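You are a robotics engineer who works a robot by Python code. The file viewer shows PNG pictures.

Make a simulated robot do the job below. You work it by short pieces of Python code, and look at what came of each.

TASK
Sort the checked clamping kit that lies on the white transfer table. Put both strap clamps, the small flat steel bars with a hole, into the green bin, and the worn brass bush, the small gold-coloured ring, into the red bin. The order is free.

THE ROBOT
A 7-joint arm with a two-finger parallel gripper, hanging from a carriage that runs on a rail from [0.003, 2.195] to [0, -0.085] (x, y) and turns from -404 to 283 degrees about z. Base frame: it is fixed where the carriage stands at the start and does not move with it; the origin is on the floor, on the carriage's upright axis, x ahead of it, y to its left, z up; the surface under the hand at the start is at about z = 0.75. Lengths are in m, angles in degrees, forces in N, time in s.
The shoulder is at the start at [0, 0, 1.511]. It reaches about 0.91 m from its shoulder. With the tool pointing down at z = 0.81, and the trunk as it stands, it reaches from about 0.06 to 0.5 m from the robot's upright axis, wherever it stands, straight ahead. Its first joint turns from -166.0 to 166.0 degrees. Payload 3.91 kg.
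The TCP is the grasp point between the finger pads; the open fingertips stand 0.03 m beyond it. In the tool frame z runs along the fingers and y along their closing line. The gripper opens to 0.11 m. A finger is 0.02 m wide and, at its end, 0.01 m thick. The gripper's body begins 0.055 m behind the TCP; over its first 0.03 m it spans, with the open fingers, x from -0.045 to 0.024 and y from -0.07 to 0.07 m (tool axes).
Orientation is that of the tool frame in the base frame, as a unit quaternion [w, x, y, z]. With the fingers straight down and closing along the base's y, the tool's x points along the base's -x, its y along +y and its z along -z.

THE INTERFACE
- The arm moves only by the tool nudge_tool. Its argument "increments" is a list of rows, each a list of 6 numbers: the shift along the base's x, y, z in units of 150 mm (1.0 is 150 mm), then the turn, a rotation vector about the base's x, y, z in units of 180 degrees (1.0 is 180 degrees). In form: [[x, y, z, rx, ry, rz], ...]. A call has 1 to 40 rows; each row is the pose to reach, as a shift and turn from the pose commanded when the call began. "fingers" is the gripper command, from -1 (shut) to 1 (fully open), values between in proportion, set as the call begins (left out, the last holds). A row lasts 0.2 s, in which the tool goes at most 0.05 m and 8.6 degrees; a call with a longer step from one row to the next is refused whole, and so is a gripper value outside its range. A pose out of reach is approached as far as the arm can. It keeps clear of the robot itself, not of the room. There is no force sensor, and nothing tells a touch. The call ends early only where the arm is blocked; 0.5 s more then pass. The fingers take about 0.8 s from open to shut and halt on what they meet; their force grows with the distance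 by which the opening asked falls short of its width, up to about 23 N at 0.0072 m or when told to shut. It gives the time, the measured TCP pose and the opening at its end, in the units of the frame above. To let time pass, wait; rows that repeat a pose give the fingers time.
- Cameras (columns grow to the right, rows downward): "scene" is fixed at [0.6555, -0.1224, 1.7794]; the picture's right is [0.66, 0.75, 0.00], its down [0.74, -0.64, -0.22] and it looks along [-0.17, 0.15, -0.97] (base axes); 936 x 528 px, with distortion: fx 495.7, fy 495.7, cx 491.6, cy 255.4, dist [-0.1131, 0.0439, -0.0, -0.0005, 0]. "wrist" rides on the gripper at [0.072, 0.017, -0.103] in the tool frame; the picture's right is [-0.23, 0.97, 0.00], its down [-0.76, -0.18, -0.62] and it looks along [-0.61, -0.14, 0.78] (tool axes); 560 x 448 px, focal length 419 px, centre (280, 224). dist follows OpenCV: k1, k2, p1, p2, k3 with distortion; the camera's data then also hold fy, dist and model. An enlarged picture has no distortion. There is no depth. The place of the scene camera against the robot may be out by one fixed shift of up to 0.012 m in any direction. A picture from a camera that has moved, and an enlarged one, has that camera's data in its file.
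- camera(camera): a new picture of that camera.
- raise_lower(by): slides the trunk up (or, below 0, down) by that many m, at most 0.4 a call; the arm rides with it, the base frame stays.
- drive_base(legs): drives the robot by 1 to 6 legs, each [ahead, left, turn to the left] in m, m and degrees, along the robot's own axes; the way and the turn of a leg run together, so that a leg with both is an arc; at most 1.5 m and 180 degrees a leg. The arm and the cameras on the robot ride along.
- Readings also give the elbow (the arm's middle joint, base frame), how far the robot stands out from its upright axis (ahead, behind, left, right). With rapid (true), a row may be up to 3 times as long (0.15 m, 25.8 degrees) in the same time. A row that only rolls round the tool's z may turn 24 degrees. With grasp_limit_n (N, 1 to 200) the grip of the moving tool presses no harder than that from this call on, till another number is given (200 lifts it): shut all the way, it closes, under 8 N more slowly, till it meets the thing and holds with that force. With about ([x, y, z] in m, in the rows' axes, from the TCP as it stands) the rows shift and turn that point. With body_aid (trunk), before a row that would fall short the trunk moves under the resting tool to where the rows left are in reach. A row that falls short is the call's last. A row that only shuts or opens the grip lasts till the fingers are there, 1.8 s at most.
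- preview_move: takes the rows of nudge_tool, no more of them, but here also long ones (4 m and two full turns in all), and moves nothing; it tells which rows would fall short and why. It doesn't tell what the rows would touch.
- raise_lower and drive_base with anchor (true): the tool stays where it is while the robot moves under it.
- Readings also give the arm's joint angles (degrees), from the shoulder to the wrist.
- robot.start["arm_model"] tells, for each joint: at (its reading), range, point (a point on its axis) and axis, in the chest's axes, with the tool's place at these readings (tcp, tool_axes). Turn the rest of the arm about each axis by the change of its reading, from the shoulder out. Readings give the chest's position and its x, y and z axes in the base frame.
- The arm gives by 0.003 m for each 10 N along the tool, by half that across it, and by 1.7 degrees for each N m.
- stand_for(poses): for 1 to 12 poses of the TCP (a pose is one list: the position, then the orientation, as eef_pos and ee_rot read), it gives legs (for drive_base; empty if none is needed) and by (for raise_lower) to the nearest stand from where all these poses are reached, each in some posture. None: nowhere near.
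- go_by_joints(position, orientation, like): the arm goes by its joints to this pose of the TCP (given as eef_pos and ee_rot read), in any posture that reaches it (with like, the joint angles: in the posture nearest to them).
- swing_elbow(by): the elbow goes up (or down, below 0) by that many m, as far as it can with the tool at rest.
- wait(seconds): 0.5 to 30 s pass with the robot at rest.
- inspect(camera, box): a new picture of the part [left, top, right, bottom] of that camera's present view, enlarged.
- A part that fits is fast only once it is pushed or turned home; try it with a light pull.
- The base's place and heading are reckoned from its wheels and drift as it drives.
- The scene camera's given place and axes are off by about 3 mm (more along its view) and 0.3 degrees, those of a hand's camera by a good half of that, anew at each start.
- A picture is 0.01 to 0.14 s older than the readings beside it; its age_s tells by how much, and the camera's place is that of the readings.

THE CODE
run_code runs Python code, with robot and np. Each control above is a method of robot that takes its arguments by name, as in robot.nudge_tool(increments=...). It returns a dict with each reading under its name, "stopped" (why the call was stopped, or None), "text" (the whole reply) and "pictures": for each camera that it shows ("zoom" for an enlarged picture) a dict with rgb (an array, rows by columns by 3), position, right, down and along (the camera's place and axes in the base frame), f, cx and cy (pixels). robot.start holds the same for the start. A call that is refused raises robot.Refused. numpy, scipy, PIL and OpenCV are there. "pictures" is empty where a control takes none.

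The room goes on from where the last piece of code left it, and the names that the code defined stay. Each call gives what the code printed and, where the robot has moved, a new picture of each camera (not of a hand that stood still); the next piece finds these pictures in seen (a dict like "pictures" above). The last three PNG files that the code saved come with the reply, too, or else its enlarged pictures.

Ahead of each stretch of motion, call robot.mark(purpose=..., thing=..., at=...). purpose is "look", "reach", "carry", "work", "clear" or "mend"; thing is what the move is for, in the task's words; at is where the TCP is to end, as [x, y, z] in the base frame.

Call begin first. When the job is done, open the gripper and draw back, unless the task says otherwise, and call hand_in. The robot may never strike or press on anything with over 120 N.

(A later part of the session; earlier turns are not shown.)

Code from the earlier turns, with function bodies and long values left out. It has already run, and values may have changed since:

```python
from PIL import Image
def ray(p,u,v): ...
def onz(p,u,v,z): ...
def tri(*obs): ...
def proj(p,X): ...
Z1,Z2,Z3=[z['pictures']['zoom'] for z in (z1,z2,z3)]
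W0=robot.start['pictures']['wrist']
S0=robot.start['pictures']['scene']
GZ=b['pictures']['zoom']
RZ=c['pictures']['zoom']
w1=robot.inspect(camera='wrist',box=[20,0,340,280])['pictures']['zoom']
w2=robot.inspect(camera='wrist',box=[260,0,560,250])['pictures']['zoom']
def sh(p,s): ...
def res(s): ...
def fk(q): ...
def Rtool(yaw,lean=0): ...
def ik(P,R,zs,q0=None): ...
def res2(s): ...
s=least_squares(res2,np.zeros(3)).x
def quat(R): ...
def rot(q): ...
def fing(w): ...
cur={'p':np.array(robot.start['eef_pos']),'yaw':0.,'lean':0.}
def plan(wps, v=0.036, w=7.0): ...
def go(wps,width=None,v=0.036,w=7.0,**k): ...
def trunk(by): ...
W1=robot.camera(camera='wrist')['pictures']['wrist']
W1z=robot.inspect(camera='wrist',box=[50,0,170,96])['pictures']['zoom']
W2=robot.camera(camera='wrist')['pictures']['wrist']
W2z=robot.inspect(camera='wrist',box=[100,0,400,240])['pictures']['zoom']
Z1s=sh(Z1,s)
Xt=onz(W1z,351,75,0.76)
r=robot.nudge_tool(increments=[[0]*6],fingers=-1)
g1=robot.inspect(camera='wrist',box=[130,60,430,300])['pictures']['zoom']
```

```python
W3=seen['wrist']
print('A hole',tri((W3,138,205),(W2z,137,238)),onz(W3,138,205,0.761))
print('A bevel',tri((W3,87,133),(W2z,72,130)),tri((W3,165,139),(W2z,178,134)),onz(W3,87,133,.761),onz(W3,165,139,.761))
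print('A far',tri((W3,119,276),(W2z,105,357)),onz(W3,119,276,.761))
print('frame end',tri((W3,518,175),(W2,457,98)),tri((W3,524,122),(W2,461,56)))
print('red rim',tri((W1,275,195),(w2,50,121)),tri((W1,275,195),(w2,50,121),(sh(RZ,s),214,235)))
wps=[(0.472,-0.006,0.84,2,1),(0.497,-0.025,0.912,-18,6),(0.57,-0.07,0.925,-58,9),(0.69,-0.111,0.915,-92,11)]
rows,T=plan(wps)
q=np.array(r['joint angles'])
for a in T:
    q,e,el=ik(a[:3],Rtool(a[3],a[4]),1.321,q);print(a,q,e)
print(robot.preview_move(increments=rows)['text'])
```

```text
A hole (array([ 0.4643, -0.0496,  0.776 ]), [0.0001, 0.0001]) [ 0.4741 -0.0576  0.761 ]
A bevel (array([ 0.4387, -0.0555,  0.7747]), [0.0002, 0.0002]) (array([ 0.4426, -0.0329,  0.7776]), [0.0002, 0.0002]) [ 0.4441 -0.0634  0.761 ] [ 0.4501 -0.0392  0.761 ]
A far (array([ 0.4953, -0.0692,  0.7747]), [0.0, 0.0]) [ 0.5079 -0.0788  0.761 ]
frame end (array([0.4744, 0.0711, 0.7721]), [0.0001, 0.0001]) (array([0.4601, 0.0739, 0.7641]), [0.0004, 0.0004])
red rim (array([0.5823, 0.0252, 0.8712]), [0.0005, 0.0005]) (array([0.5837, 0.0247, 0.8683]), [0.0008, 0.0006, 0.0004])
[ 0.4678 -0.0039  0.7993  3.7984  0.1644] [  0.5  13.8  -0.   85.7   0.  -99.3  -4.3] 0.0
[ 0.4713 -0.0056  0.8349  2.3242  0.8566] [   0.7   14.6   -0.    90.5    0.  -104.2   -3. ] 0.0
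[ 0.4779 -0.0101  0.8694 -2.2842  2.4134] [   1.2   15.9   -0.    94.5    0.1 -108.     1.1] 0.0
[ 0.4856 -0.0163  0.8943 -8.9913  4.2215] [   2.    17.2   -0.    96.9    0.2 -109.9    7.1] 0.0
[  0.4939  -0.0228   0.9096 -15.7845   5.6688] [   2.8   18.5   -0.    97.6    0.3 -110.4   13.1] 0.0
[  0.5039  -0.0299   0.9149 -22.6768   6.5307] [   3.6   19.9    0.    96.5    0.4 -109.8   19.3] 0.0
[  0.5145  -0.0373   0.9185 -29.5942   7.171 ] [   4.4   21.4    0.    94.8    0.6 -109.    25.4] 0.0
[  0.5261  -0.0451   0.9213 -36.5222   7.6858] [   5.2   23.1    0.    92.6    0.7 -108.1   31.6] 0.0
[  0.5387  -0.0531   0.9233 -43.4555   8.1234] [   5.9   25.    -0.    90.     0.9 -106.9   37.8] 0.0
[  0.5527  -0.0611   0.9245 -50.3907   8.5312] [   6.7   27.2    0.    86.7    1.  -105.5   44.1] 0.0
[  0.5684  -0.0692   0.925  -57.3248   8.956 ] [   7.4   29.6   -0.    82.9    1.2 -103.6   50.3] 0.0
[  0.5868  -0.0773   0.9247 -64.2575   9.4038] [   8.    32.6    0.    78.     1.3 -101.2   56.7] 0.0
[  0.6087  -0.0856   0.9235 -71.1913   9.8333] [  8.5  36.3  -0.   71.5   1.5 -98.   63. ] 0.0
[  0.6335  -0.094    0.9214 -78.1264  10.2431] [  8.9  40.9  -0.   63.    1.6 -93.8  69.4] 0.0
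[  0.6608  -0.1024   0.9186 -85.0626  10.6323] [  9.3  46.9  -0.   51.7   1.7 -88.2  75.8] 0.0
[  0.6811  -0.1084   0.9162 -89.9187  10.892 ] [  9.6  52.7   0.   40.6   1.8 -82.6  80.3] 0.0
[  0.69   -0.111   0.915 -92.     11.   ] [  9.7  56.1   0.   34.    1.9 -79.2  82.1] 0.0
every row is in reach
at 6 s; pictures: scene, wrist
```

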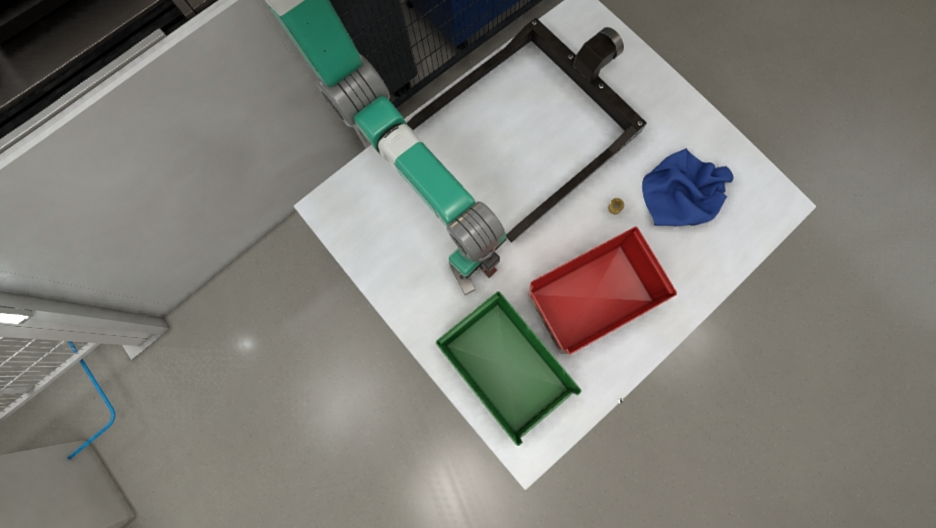

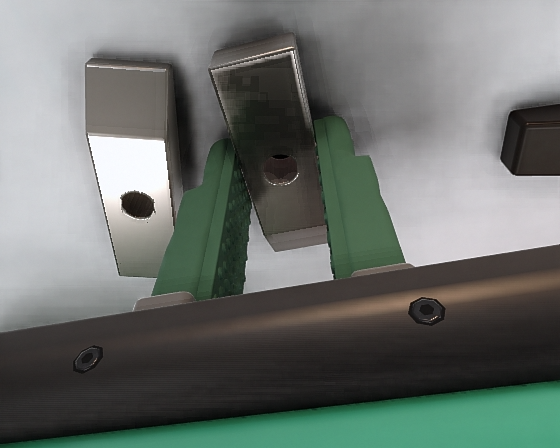

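```python
for p in (W2,W2z,W3,g1):print({a:b for a,b in p.items() if a!='rgb'})
print('B hole',onz(W2z,342,175,.761),onz(g1,281,204,.761),tri((W2z,342,175),(g1,281,204)))
print('B corner',onz(W2z,247,27,.761),onz(g1,149,18,.761),tri((W2z,247,27),(g1,149,18)))
print('B bevel',onz(W2z,320,281,.761),onz(g1,251,328,.761),tri((W2z,320,281),(g1,251,328)))
z4=robot.inspect(camera='scene',box=[430,225,530,305])['pictures']['zoom']
w4=robot.inspect(camera='wrist',box=[0,40,300,290])['pictures']['zoom']
```

```text
{'position': array([0.3939, 0.0092, 0.9432]), 'right': array([0.1755, 0.9845, 0.0026]), 'down': array([ 0.7703, -0.139 ,  0.6223]), 'along': array([ 0.613 , -0.1072, -0.7828]), 'f': 418.7, 'cx': 280.0, 'cy': 224.0, 'age_s': 0.036}
{'position': array([0.3939, 0.0092, 0.9432]), 'right': array([0.1755, 0.9845, 0.0026]), 'down': array([ 0.7703, -0.139 ,  0.6223]), 'along': array([ 0.613 , -0.1072, -0.7828]), 'f': 781.7, 'cx': 336.0, 'cy': 418.1, 'age_s': 0.036}
{'position': array([0.3934, 0.0074, 0.8852]), 'right': array([0.1548, 0.988 , 0.0016]), 'down': array([ 0.7734, -0.1222,  0.622 ]), 'along': array([ 0.6147, -0.095 , -0.7829]), 'f': 418.7, 'cx': 280.0, 'cy': 224.0, 'age_s': 0.018}
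{'position': array([0.3934, 0.0074, 0.8852]), 'right': array([0.1548, 0.988 , 0.0016]), 'down': array([ 0.7734, -0.1222,  0.622 ]), 'along': array([ 0.6147, -0.095 , -0.7829]), 'f': 781.7, 'cx': 280.0, 'cy': 306.1, 'age_s': 0.018}
B hole [ 0.4638 -0.0013  0.761 ] [ 0.4673 -0.0038  0.761 ] (array([ 0.457 , -0.0013,  0.7786]), [0.001, 0.001])
B corner [ 0.4285 -0.0157  0.761 ] [ 0.4307 -0.019   0.761 ] (array([ 0.4228, -0.0126,  0.7885]), [0.0007, 0.0007])
B bevel [ 0.4908 -0.0118  0.761 ] [ 0.4957 -0.0145  0.761 ] (array([ 0.481 , -0.0105,  0.779 ]), [0.0008, 0.0008])
at 6 s; pictures: 030_zoom.png, 031_zoom.png
```

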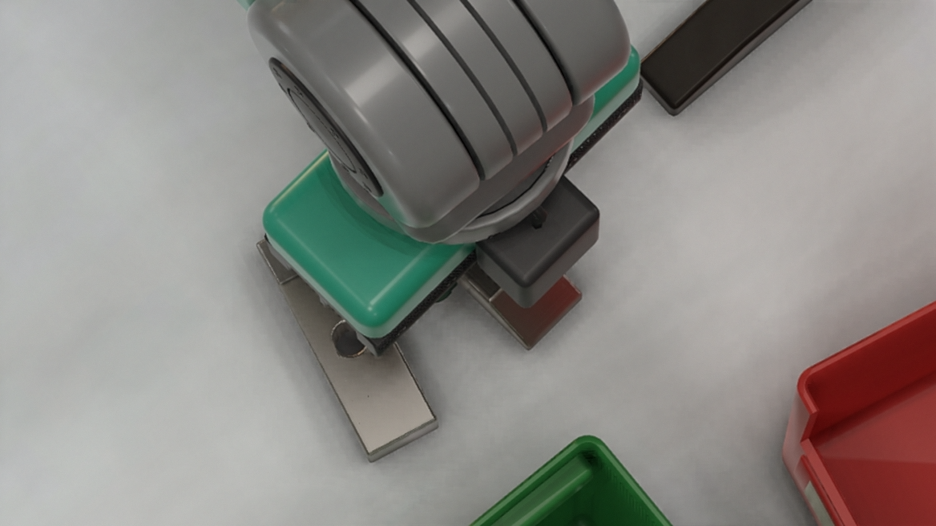

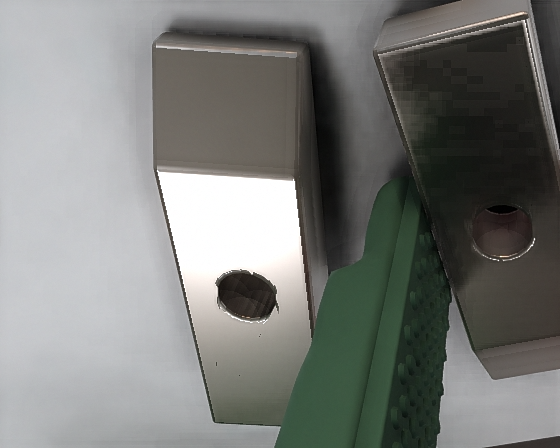

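```python
wps=[(0.472,-0.006,0.84,2,1),(0.497,-0.025,0.912,-18,5),(0.57,-0.07,0.925,-58,7.5),(0.683,-0.111,0.912,-92,9)]
rows,T=plan(wps)
pv=robot.preview_move(increments=rows);print(pv['text'])
if 'every row is in reach' in pv['text']:
    robot.mark(purpose='carry',thing='first strap clamp to the green bin',at=[0.683,-0.111,0.791])
    r=go(wps)
    z5=robot.inspect(camera='scene',box=[420,260,620,450])['pictures']['zoom']
```

```text
every row is in reach
time_s: 10.2
eef_pos: [0.6825, -0.111, 0.9124]
ee_rot: [0.053, 0.72, 0.69, 0.056]
grip_width: 0.0002
joint angles: [4.2, 57.2, 19.0, 32.9, -13.7, -80.1, 77.7]
elbow: [0.3159, -0.0374, 1.1582]
joints allow a turn about the tool's z of: [100.0, -260.0]
trunk travel left (down, up): [-0.243, 0.337]
robot x, y, heading: [0.0029, 0.0016, -0.1]
stands out: [0.731, 0.094, 0.115, 0.159]
chest position: [0.0002, -0.0, 1.3211]
chest axes: [[1.0, 0.0, 0.0001], [0.0, 1.0, 0.0], [-0.0001, 0.0, 1.0]]
err [-0.0005  0.      0.0004] [ 0.1229  0.1581 -0.4281]
at 10 s; pictures: scene, wrist, 034_zoom.png
```

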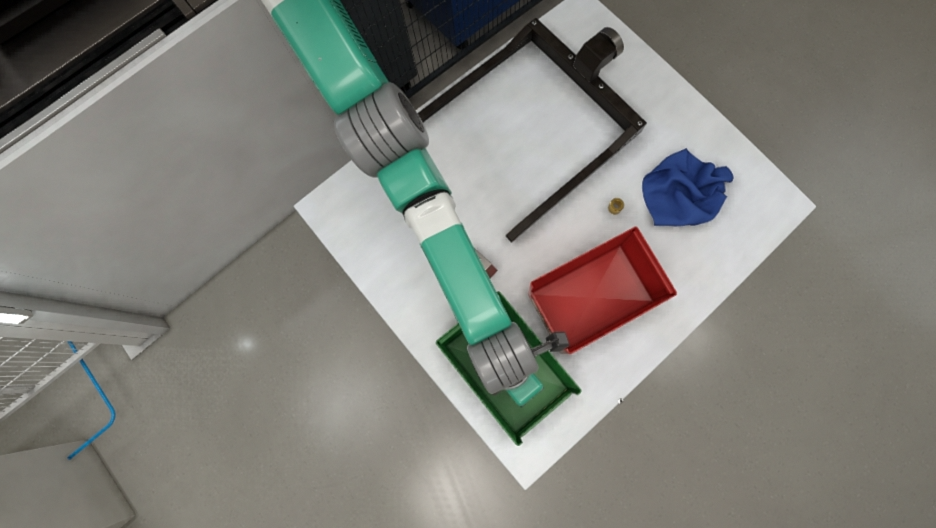

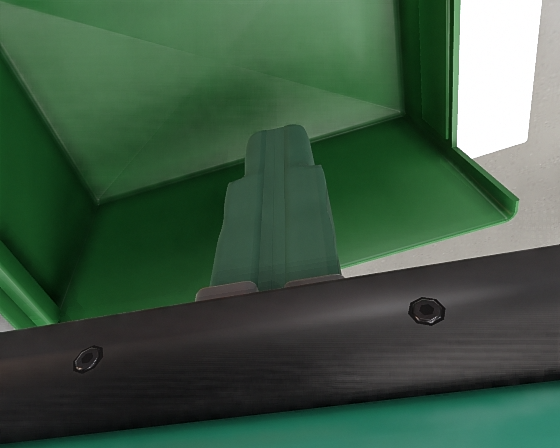

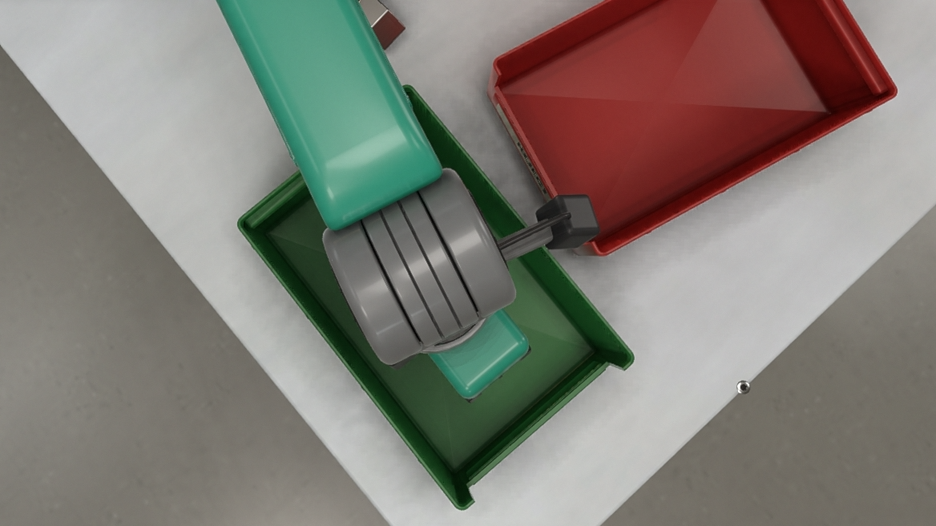

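```python
W5=seen['wrist']
z6=robot.inspect(camera='scene',box=[430,225,530,305])['pictures']['zoom']
w6=robot.inspect(camera='wrist',box=[180,100,380,310])['pictures']['zoom']
Image.fromarray(z6['rgb']).save('z6.png');Image.fromarray(w6['rgb']).save('w6.png')
Image.fromarray(g1['rgb'][60:330,110:450]).resize((1020,810),Image.LANCZOS).save('g1big.png')
# finger corner in tool frame from three openings
cam={'position':np.array([0.072,0.017,-0.103]),'f':418.7,'cx':280,'cy':224}
R0=rot(robot.start['ee_rot'])
for k in ('right','down','along'):cam[k]=R0.inv().apply(W0[k])
print(cam)
print('left near',tri((sh(cam,[0,0.055,0]),123,162),(sh(cam,[0,0.0202,0]),216.5,142)))
print('left far',tri((sh(cam,[0,0.055,0]),146,205),(sh(cam,[0,0.0202,0]),232.5,187)))
print('right near',tri((sh(cam,[0,-0.055,0]),445,93),(sh(cam,[0,-0.0202,0]),337,115.5)))
print('both',tri((sh(cam,[0,-0.055-0.0012,0]),445,93),(sh(cam,[0,0.055+0.0012,0]),123,162)))
```

```text
{'position': array([ 0.072,  0.017, -0.103]), 'f': 418.7, 'cx': 280, 'cy': 224, 'right': array([-0.228 ,  0.9736,  0.0001]), 'down': array([-0.7625, -0.1786, -0.6219]), 'along': array([-0.6054, -0.1419,  0.7832])}
left near (array([0.0115, 0.0007, 0.0269]), [0.0, 0.0])
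left far (array([-0.008 ,  0.0003,  0.0277]), [0.0001, 0.0001])
right near (array([0.0109, 0.0019, 0.0282]), [0.0001, 0.0001])
both (array([0.0106, 0.0009, 0.0287]), [0.0001, 0.0001])
at 10 s; pictures: z6.png, w6.png, g1big.png
```

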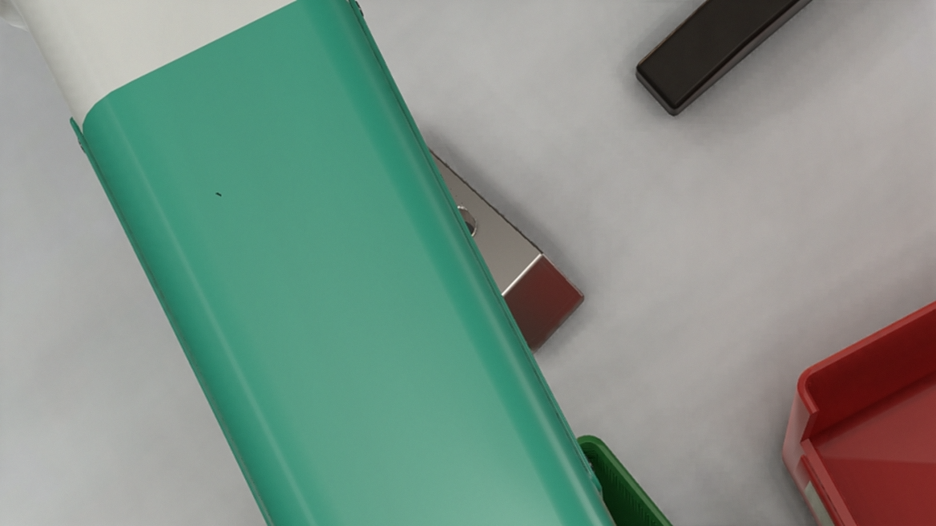

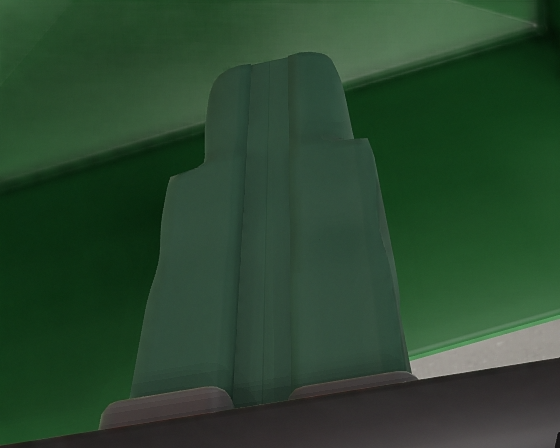

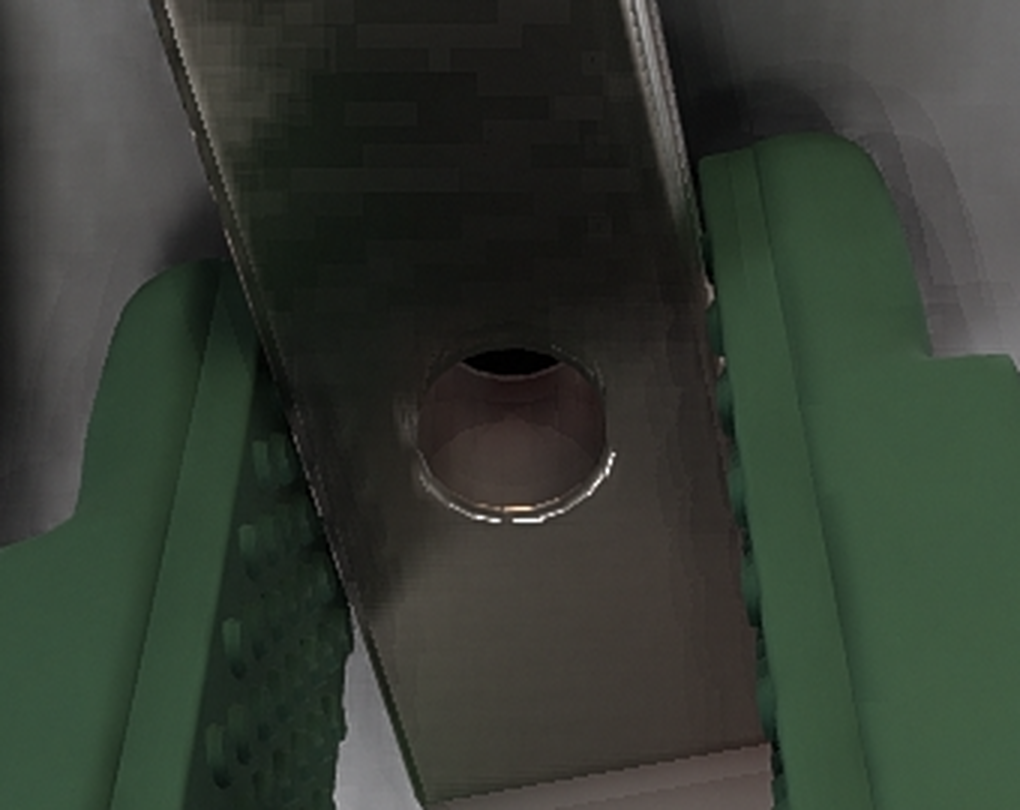

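```python
def toolcam(p):
    q=dict(cam);q.update(f=p['f'],cx=p['cx'],cy=p['cy']);return q
G=toolcam(g1);G4=toolcam(w4)
for zt in (0.014,0.016,0.018,0.020):
    c0=onz(G4,378,52,zt);bv=onz(G4,474,349,zt);hole=onz(G,281,204,zt);c1=onz(G4,528,14,zt)
    far=onz(G,281,232,zt)
    th_h=[t for t in np.arange(0.008,0.02,0.0002) if proj(G,far+[0,0,t])[1]<186][0]
    th_c=[t for t in np.arange(0.008,0.02,0.0002) if proj(G4,c0+[0,0,t])[1]<21][0]
    a0=onz(G4,157,169,zt);a1=onz(G4,213,422,zt)
    print(zt,'L',np.linalg.norm(c0-bv).round(4),'LA',np.linalg.norm(a0-a1).round(4),'W',np.linalg.norm(c0-c1).round(4),'hole',hole,'c0',c0,'c1',c1,'thick',round(th_h,4),round(th_c,4))
print('scene L',np.linalg.norm(onz(Z1s,356,165,.762)-onz(Z1s,493,298,.762)),np.linalg.norm(onz(Z1s,281,284,.762)-onz(Z1s,367,454,.762)))
print('B now',onz(sh(z6,s),541,253,.762),onz(sh(z6,s),585,298,.762),onz(sh(z6,s),430,149,.762),'before',onz(Z1s,542,249,.762),onz(Z1s,584,293,.762))
print('green floor corners',tri((W5,98,203),(sh(GZ,s),285,195)),tri((W5,404,114),(sh(GZ,s),484,451)),tri((W5,404,114),(w1,262,331)))
print('green rim',tri((W5,518,199),(sh(GZ,s),503,486)))
print('table corner',tri((W5,528,141),(sh(S0,s),526,489)))
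Image.fromarray(w4['rgb'][0:150,340:560]).resize((1100,750),Image.LANCZOS).save('c.png')
cz=robot.inspect(camera='scene',box=[520,320,590,370])['pictures']['zoom'];Image.fromarray(cz['rgb']).save('cz.png')
```

```text
0.014 L 0.0611 LA 0.0611 W 0.0236 hole [0.0035 0.0011 0.014 ] c0 [ 0.039  -0.0103  0.014 ] c1 [0.0392 0.0133 0.014 ] thick 0.0164 0.016
0.016 L 0.0621 LA 0.0622 W 0.024 hole [0.0023 0.0008 0.016 ] c0 [ 0.0385 -0.0108  0.016 ] c1 [0.0387 0.0133 0.016 ] thick 0.0166 0.0162
0.018 L 0.0631 LA 0.0632 W 0.0244 hole [0.0012 0.0006 0.018 ] c0 [ 0.0379 -0.0112  0.018 ] c1 [0.0381 0.0132 0.018 ] thick 0.017 0.0166
0.02 L 0.0642 LA 0.0643 W 0.0248 hole [-0.      0.0003  0.02  ] c0 [ 0.0373 -0.0117  0.02  ] c1 [0.0376 0.0131 0.02  ] thick 0.0172 0.0168
scene L 0.06264131155721607 0.06199340478122146
B now [0.4899 0.007  0.762 ] [0.5104 0.008  0.762 ] [0.4402 0.0025 0.762 ] before [0.4892 0.0081 0.762 ] [0.5089 0.0088 0.762 ]
green floor corners (array([ 0.5602, -0.1706,  0.7575]), [0.003, 0.003]) (array([ 0.7809, -0.1809,  0.7488]), [0.0004, 0.0004]) (array([ 0.7844, -0.1865,  0.7368]), [0.0008, 0.0008])
green rim (array([ 0.7894, -0.1799,  0.8675]), [0.0003, 0.0003])
table corner (array([ 0.8785, -0.2395,  0.7442]), [0.0006, 0.0006])
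at 10 s; pictures: c.png, cz.png
```

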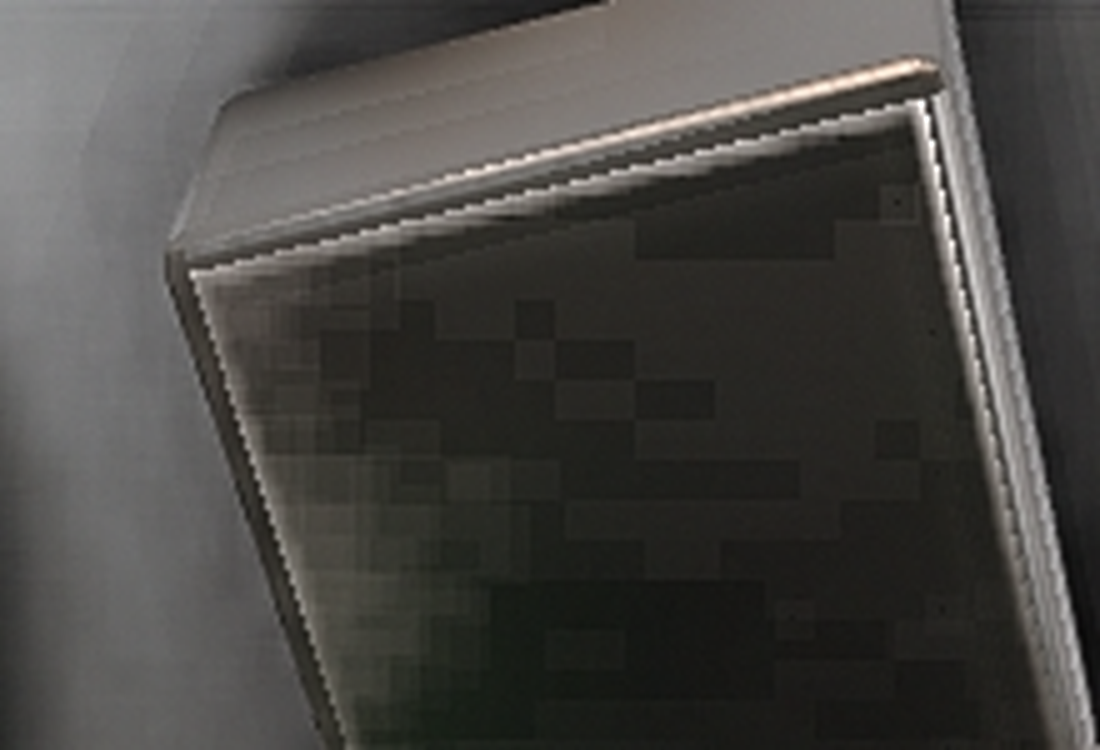

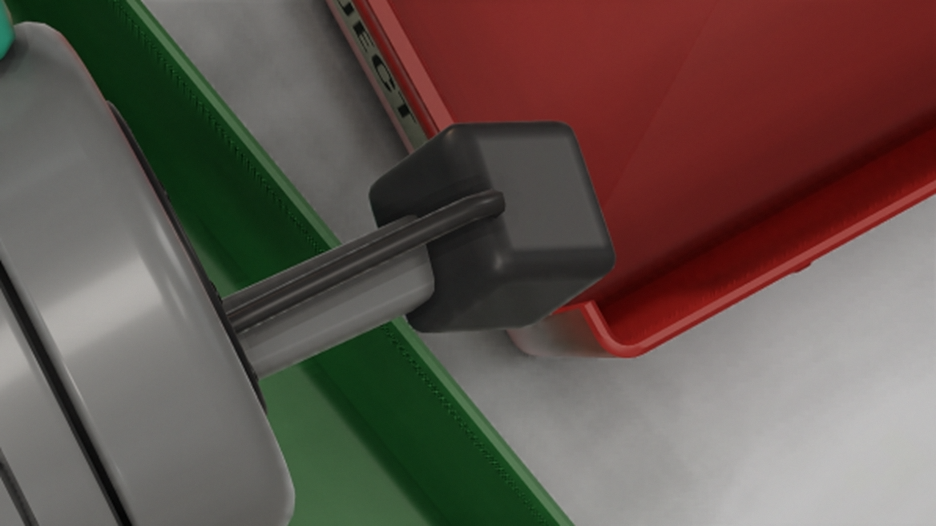

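```python
wps=[(0.57,-0.07,0.918,-56,7),(0.497,-0.025,0.90,-16,4),(0.4675,-0.005,0.815,5,0)]
rows,T=plan(wps,w=7.8)
pv=robot.preview_move(increments=rows);print(pv['text'])
if 'every row is in reach' in pv['text']:
    robot.mark(purpose='mend',thing='first strap clamp, which slipped out of the grip',at=[0.467,-0.005,0.776])
    r=go(wps,width=0.04,w=7.8)
    W6=robot.inspect(camera='wrist',box=[90,0,390,240])['pictures']['zoom']
```

```text
every row is in reach
time_s: 13.7
eef_pos: [0.4686, -0.0067, 0.8151]
ee_rot: [-0.001, -0.044, 0.999, 0.003]
grip_width: 0.04
joint angles: [-1.0, 14.1, 2.1, 87.7, -0.3, -102.0, -6.2]
elbow: [0.1236, 0.0017, 0.9874]
joints allow a turn about the tool's z of: [180.0, -170.0]
trunk travel left (down, up): [-0.243, 0.337]
robot x, y, heading: [0.0029, 0.0016, -0.1]
stands out: [0.514, 0.094, 0.115, 0.094]
chest position: [0.0001, -0.0, 1.3211]
chest axes: [[1.0, 0.0, 0.0], [0.0, 1.0, 0.0], [0.0, 0.0, 1.0]]
err [ 0.0011 -0.0017  0.0001] [0.3385 0.1295 0.0438]
at 14 s; pictures: scene, wrist, 041_zoom.png
```

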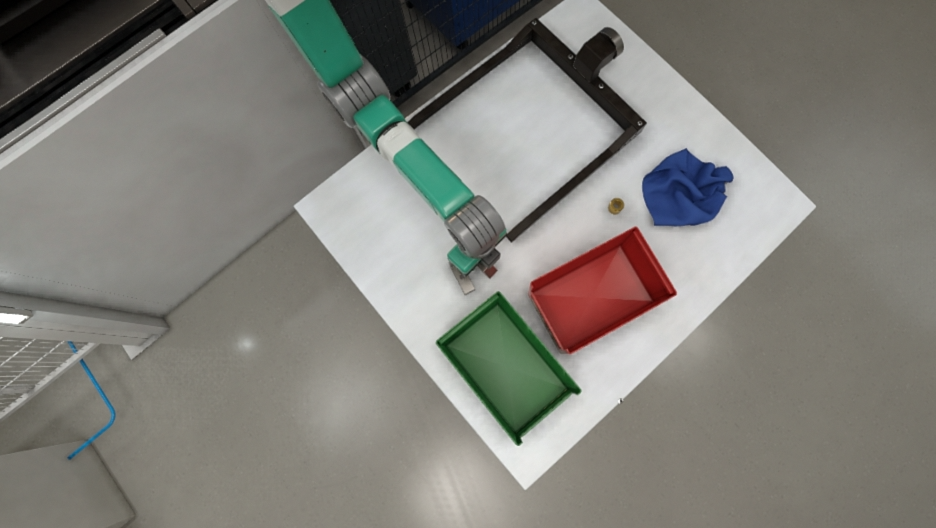

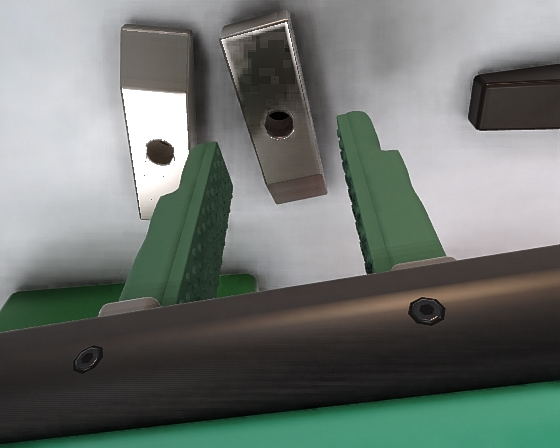

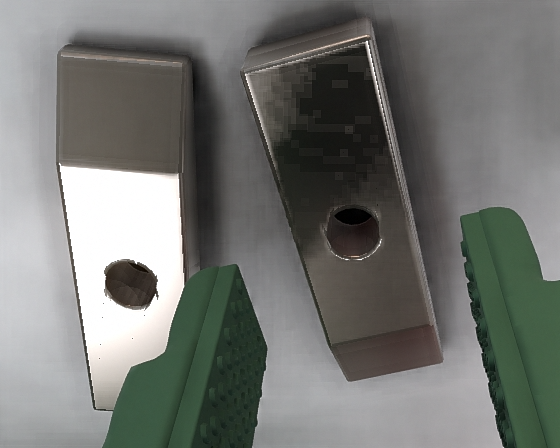

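```python
G6=toolcam(W6)
for zt in (0.050,0.052,0.054,0.056):
    c0=onz(G6,244,72,zt);c1=onz(G6,369,40,zt);b0=onz(G6,331,345,zt);b1=onz(G6,433,325,zt);hole=onz(G6,354,232,zt)
    a0=onz(G6,60,165,zt);a1=onz(G6,93,408,zt);a2=onz(G6,181,174,zt)
    print(zt,'L',np.linalg.norm(c0-b0).round(4),np.linalg.norm(c1-b1).round(4),np.linalg.norm(a0-a1).round(4),'c',(c0+c1)/2,(b0+b1)/2,'hole',hole,'Ahole',onz(G6,131,285,zt),'Adir',np.degrees(np.arctan2(*(a1-a0)[[1,0]])))
print(onz(W6,354,232,.762),onz(W6,131,285,.762))
```

```text
0.05 L 0.0618 0.0619 0.0614 c [ 0.038  -0.0002  0.05  ] [-0.0239  0.0009  0.05  ] hole [0.0024 0.0005 0.05  ] Ahole [ 0.0014 -0.0501  0.05  ] Adir -161.06295620718367
0.052 L 0.0626 0.0628 0.0622 c [ 0.0375 -0.0004  0.052 ] [-0.0251  0.0007  0.052 ] hole [0.0015 0.0003 0.052 ] Ahole [ 0.0005 -0.051   0.052 ] Adir -161.06295620718367
0.054 L 0.0635 0.0636 0.063 c [ 0.0371 -0.0006  0.054 ] [-0.0264  0.0004  0.054 ] hole [0.0006 0.0001 0.054 ] Ahole [-0.0005 -0.0519  0.054 ] Adir -161.06295620718367
0.056 L 0.0643 0.0644 0.0638 c [ 0.0367 -0.0008  0.056 ] [-0.0277  0.0002  0.056 ] hole [-0.0003 -0.0001  0.056 ] Ahole [-0.0014 -0.0528  0.056 ] Adir -161.06295620718367
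[ 0.4663 -0.0027  0.762 ] [ 0.4718 -0.0543  0.762 ]
at 14 s; pictures: none, as the robot has not moved
```

```python
r=go([(0.4685,-0.0052,0.7765,6,0)],v=0.025)
r=robot.nudge_tool(increments=[[0]*6],fingers=-1);print(r['text'])
g2=robot.inspect(camera='wrist',box=[130,20,430,260])['pictures']['zoom']
print(robot.camera(camera='wrist')['text'])
```

```text
time_s: 14.9
eef_pos: [0.4681, -0.0054, 0.7804]
ee_rot: [0.0, -0.051, 0.999, 0.0]
grip_width: 0.0398
joint angles: [-0.9, 14.1, 2.0, 82.1, -0.5, -96.3, -7.0]
elbow: [0.1236, 0.0017, 0.9874]
joints allow a turn about the tool's z of: [180.0, -170.0]
trunk travel left (down, up): [-0.243, 0.337]
robot x, y, heading: [0.0029, 0.0016, -0.1]
stands out: [0.515, 0.094, 0.115, 0.094]
chest position: [-0.0002, -0.0002, 1.3214]
chest axes: [[1.0, 0.0, -0.0004], [0.0, 1.0, -0.0002], [0.0004, 0.0002, 1.0]]
err [-0.0004 -0.0002  0.0039] [ 0.      0.     -0.1551]
time_s: 15.6
eef_pos: [0.4714, -0.0053, 0.7808]
ee_rot: [0.0, -0.051, 0.999, 0.0]
grip_width: 0.0246
joint angles: [-0.9, 14.3, 1.9, 81.9, -0.5, -96.3, -6.9]
elbow: [0.1229, 0.0008, 0.9846]
joints allow a turn about the tool's z of: [180.0, -170.0]
trunk travel left (down, up): [-0.244, 0.336]
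robot x, y, heading: [0.0029, 0.0016, -0.1]
stands out: [0.517, 0.094, 0.115, 0.094]
chest position: [0.0001, -0.0, 1.3209]
chest axes: [[1.0, 0.0, 0.0], [0.0, 1.0, 0.0], [0.0, 0.0, 1.0]]
stopped in row 1: the arm was blocked; the commanded pose is now the measured one
taken
at 16 s; pictures: scene, wrist, 045_zoom.png
```

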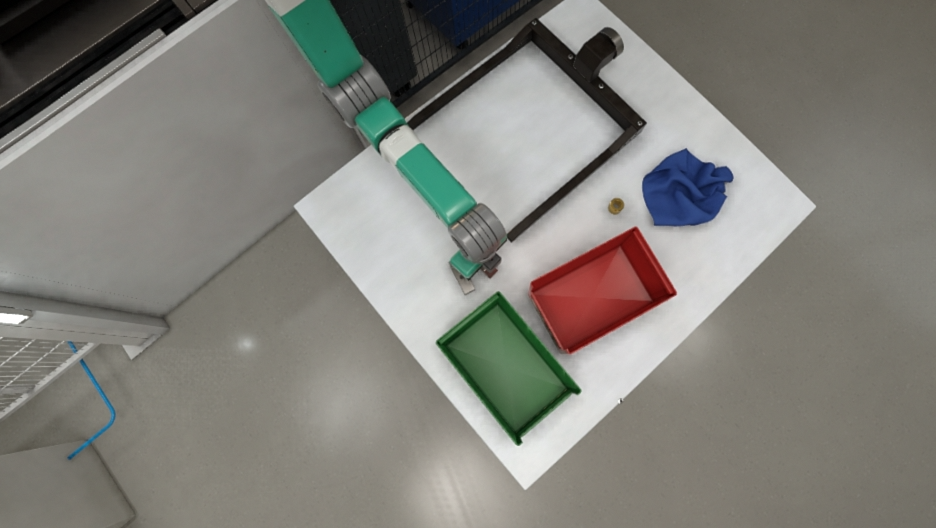

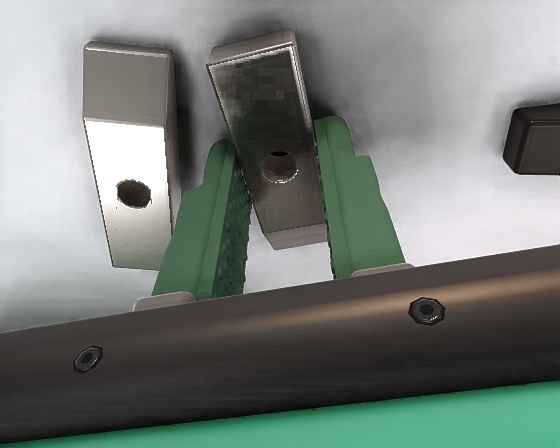

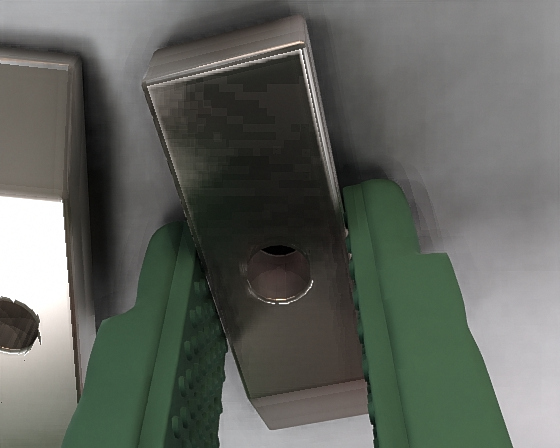

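```python
cur.update(p=np.array(r['eef_pos']),yaw=5.85,lean=0.)
zs=[0.002,0.005,0.009,0.014,0.02]
r=robot.nudge_tool(increments=[[0,0,z/0.15,0,0,0] for z in zs],fingers=-1);print(r['text'])
cur['p']=cur['p']+[0,0,zs[-1]]
g3=robot.inspect(camera='wrist',box=[130,20,430,260])['pictures']['zoom']
```

```text
time_s: 17.1
eef_pos: [0.4698, -0.006, 0.8013]
ee_rot: [0.0, -0.051, 0.999, 0.0]
grip_width: 0.0246
joint angles: [-0.9, 14.4, 1.9, 85.1, -0.5, -99.6, -7.0]
elbow: [0.125, 0.0009, 0.9846]
joints allow a turn about the tool's z of: [180.0, -170.0]
trunk travel left (down, up): [-0.244, 0.336]
robot x, y, heading: [0.0029, 0.0016, -0.1]
stands out: [0.517, 0.094, 0.115, 0.094]
chest position: [0.0001, -0.0, 1.3211]
chest axes: [[1.0, 0.0, 0.0], [0.0, 1.0, 0.0], [0.0, 0.0, 1.0]]
at 17 s; pictures: scene, wrist, 049_zoom.png
```

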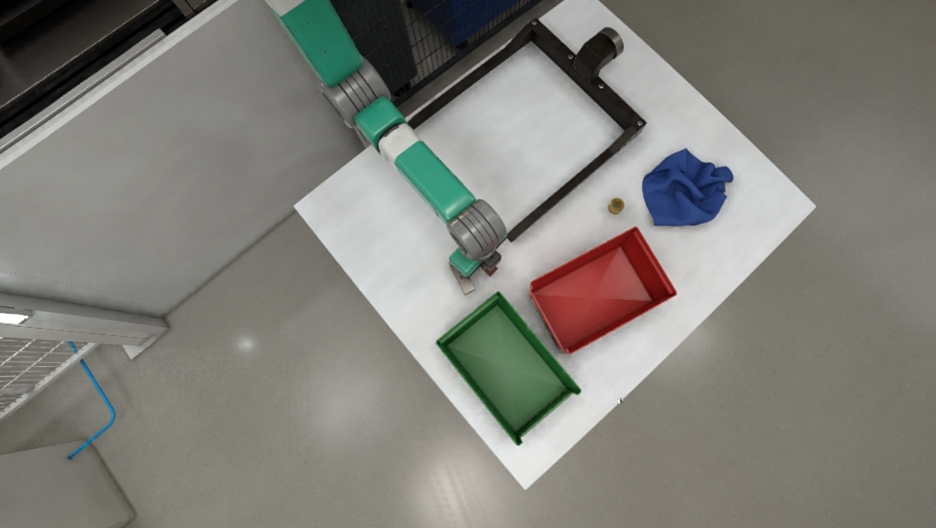

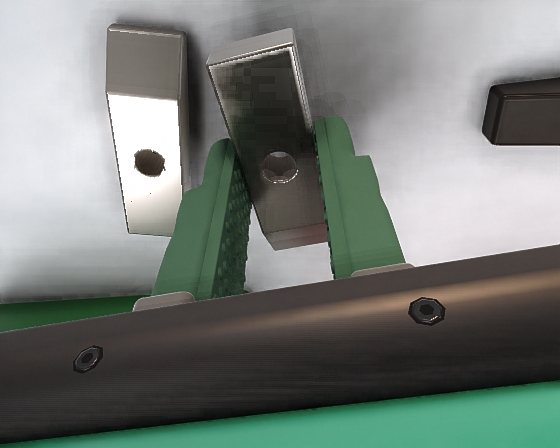

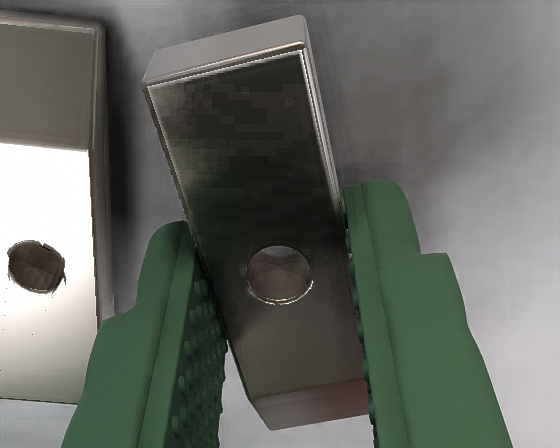

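```python
wps=[(0.474,-0.007,0.845,4,1),(0.497,-0.025,0.912,-17,5),(0.57,-0.07,0.925,-58,7.5),(0.683,-0.111,0.912,-92,9)]
rows,T=plan(wps,v=0.024,w=6.0)
pv=robot.preview_move(increments=rows);print(len(rows),pv['text'])
if 'every row is in reach' in pv['text']:
    robot.mark(purpose='carry',thing='first strap clamp to the green bin',at=[0.683,-0.111,0.789])
    r=go(wps,v=0.024,w=6.0)
```

```text
20 every row is in reach
time_s: 21.6
eef_pos: [0.6809, -0.1115, 0.9105]
ee_rot: [0.055, 0.715, 0.694, 0.055]
grip_width: 0.0246
joint angles: [3.9, 56.3, 19.1, 34.5, -13.6, -80.7, 77.0]
elbow: [0.3113, -0.0325, 1.1527]
joints allow a turn about the tool's z of: [100.0, -260.0]
trunk travel left (down, up): [-0.244, 0.336]
robot x, y, heading: [0.0029, 0.0016, -0.1]
stands out: [0.728, 0.094, 0.115, 0.158]
chest position: [-0.0001, 0.0001, 1.3211]
chest axes: [[1.0, 0.0, -0.0002], [0.0, 1.0, 0.0], [0.0002, 0.0, 1.0]]
err [-0.0021 -0.0005 -0.0015] [-0.178   0.0743  0.2782]
at 22 s; pictures: scene, wrist
```

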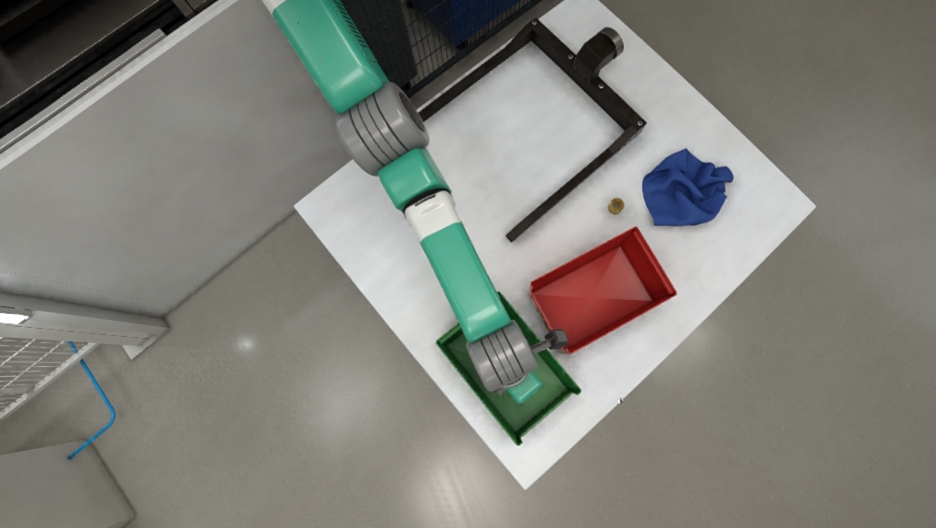

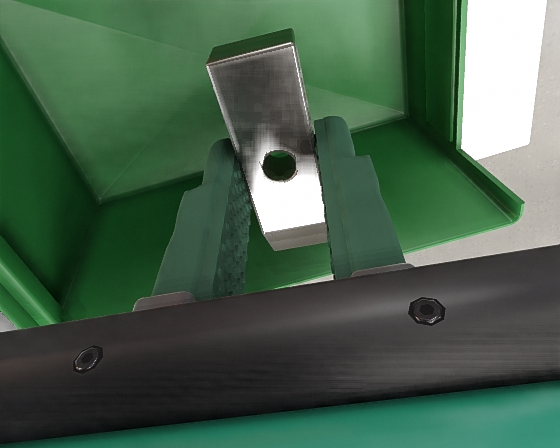

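```python
r=trunk(-0.121)
z7=robot.inspect(camera='scene',box=[420,270,600,450])['pictures']['zoom']
```

```text
time_s: 23.6
eef_pos: [0.6814, -0.1114, 0.7905]
ee_rot: [0.055, 0.715, 0.694, 0.055]
grip_width: 0.0246
joint angles: [3.8, 56.5, 19.5, 34.6, -13.9, -80.8, 76.8]
elbow: [0.3121, -0.0326, 1.0352]
trunk travel left (down, up): [-0.123, 0.457]
robot x, y, heading: [0.0029, 0.0016, -0.1]
stands out: [0.729, 0.094, 0.115, 0.158]
chest position: [-0.0004, -0.0003, 1.1996]
chest axes: [[1.0, 0.0, 0.0], [0.0, 1.0, 0.0], [0.0, 0.0, 1.0]]
at 24 s; pictures: scene, wrist, 055_zoom.png
```

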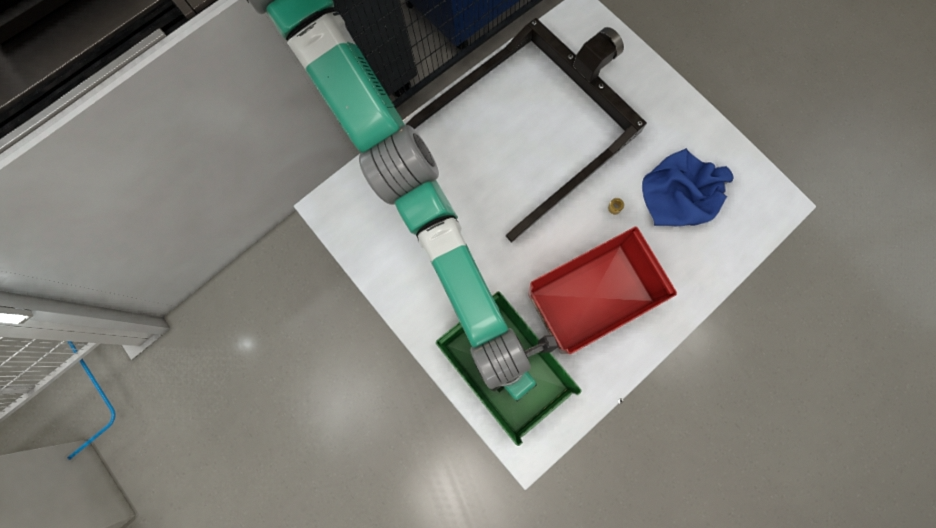

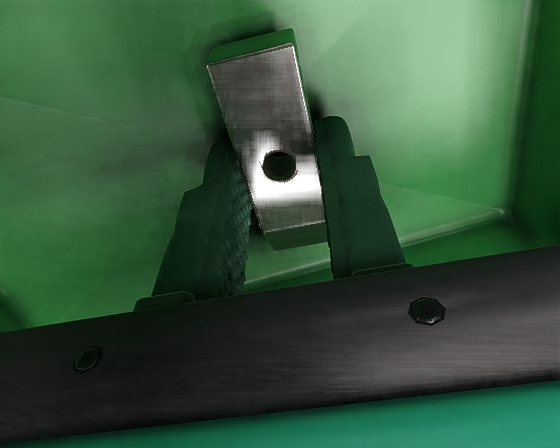

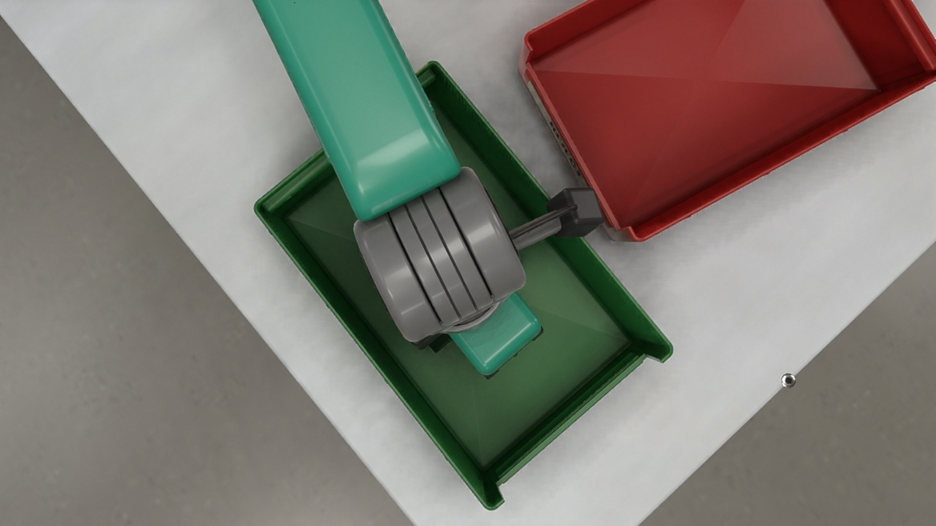

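```python
robot.mark(purpose='clear',thing='first strap clamp in the green bin',at=[0.682,-0.111,0.912])
r=robot.nudge_tool(increments=[[0]*6],fingers=fing(0.04));print(r['text'])
Image.fromarray(robot.camera(camera='wrist')['pictures']['wrist']['rgb']).save('rel.png')
if r['grip_width']>0.035:
    r=trunk(0.121)
```

```text
time_s: 24.2
eef_pos: [0.6814, -0.1115, 0.7914]
ee_rot: [0.055, 0.715, 0.694, 0.055]
grip_width: 0.0397
joint angles: [3.9, 56.4, 19.5, 34.4, -13.9, -80.7, 76.8]
elbow: [0.3121, -0.0326, 1.0352]
joints allow a turn about the tool's z of: [100.0, -260.0]
trunk travel left (down, up): [-0.123, 0.457]
robot x, y, heading: [0.0029, 0.0016, -0.1]
stands out: [0.729, 0.094, 0.115, 0.159]
chest position: [-0.0004, -0.0003, 1.1997]
chest axes: [[1.0, 0.0, 0.0], [0.0, 1.0, 0.0], [0.0, 0.0, 1.0]]
time_s: 26.4
eef_pos: [0.6807, -0.1104, 0.9114]
ee_rot: [0.055, 0.715, 0.694, 0.055]
grip_width: 0.0397
joint angles: [3.9, 56.1, 18.5, 35.3, -13.1, -81.4, 77.0]
elbow: [0.3142, -0.033, 1.1483]
trunk travel left (down, up): [-0.244, 0.336]
robot x, y, heading: [0.0029, 0.0016, -0.1]
stands out: [0.729, 0.094, 0.115, 0.157]
chest position: [-0.0005, 0.0004, 1.3187]
chest axes: [[1.0, 0.0, 0.0001], [0.0, 1.0, 0.0], [-0.0001, 0.0, 1.0]]
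at 26 s; pictures: scene, wrist, rel.png
```

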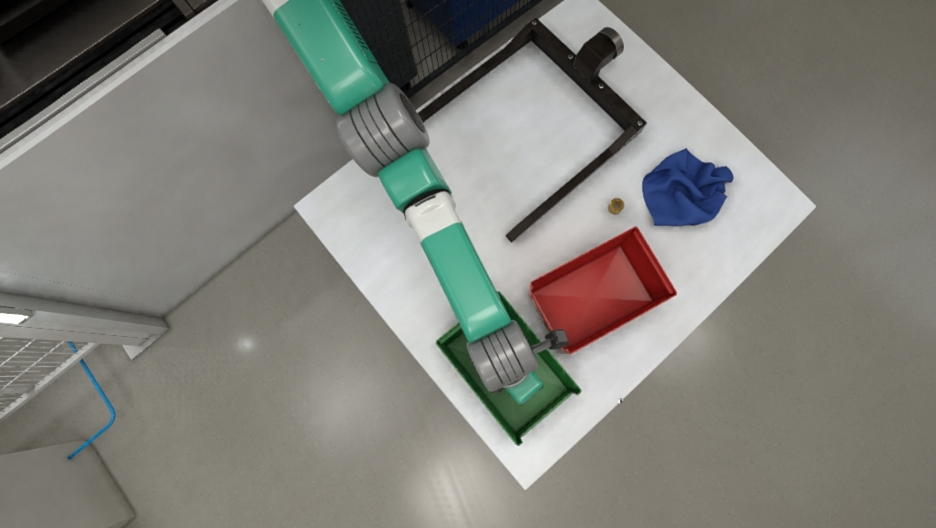

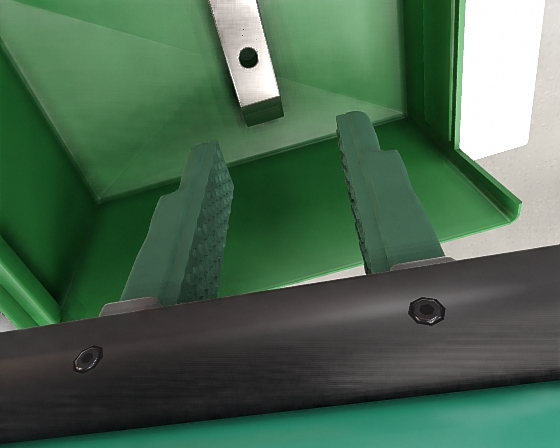

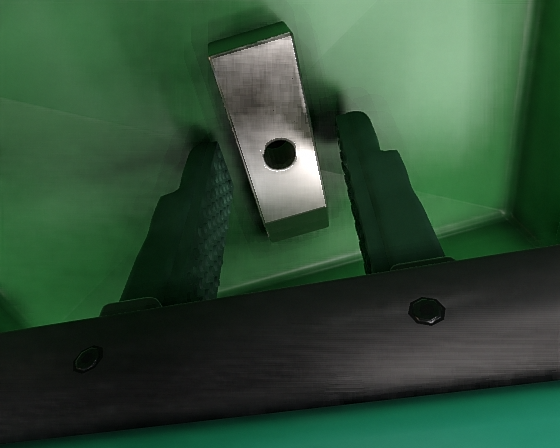

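```python
print('first clamp hole',onz(seen['wrist'],248,57,0.769))
cur['p']=np.array([0.6815,-0.111,0.9115])
wps=[(0.57,-0.088,0.922,-58,7),(0.50,-0.065,0.90,-28,4),(0.472,-0.0572,0.815,-13.7,0)]
rows,T=plan(wps,w=7.5)
pv=robot.preview_move(increments=rows);print(len(rows),pv['text'])
if 'every row is in reach' in pv['text']:
    robot.mark(purpose='reach',thing='second strap clamp',at=[0.472,-0.057,0.782])
    r=go(wps,w=7.5)
    W7=robot.inspect(camera='wrist',box=[130,0,430,240])['pictures']['zoom']
    z8=robot.inspect(camera='scene',box=[420,270,600,450])['pictures']['zoom']
```

```text
first clamp hole [ 0.6847 -0.1042  0.769 ]
13 every row is in reach
time_s: 29.4
eef_pos: [0.4727, -0.0564, 0.8147]
ee_rot: [0.0, 0.118, 0.993, -0.001]
grip_width: 0.0397
joint angles: [2.1, 15.5, 5.8, 86.5, -1.7, -101.9, 5.5]
elbow: [0.1328, -0.0088, 0.9845]
joints allow a turn about the tool's z of: [170.0, -180.0]
trunk travel left (down, up): [-0.244, 0.336]
robot x, y, heading: [0.0029, 0.0016, -0.1]
stands out: [0.519, 0.094, 0.115, 0.116]
chest position: [-0.0006, 0.0004, 1.3187]
chest axes: [[1.0, 0.0, 0.0], [0.0, 1.0, 0.0], [0.0, 0.0, 1.0]]
err [ 0.0007  0.0008 -0.0003] [-0.1138  0.0137  0.1464]
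at 29 s; pictures: scene, wrist, 063_zoom.png, 064_zoom.png
```

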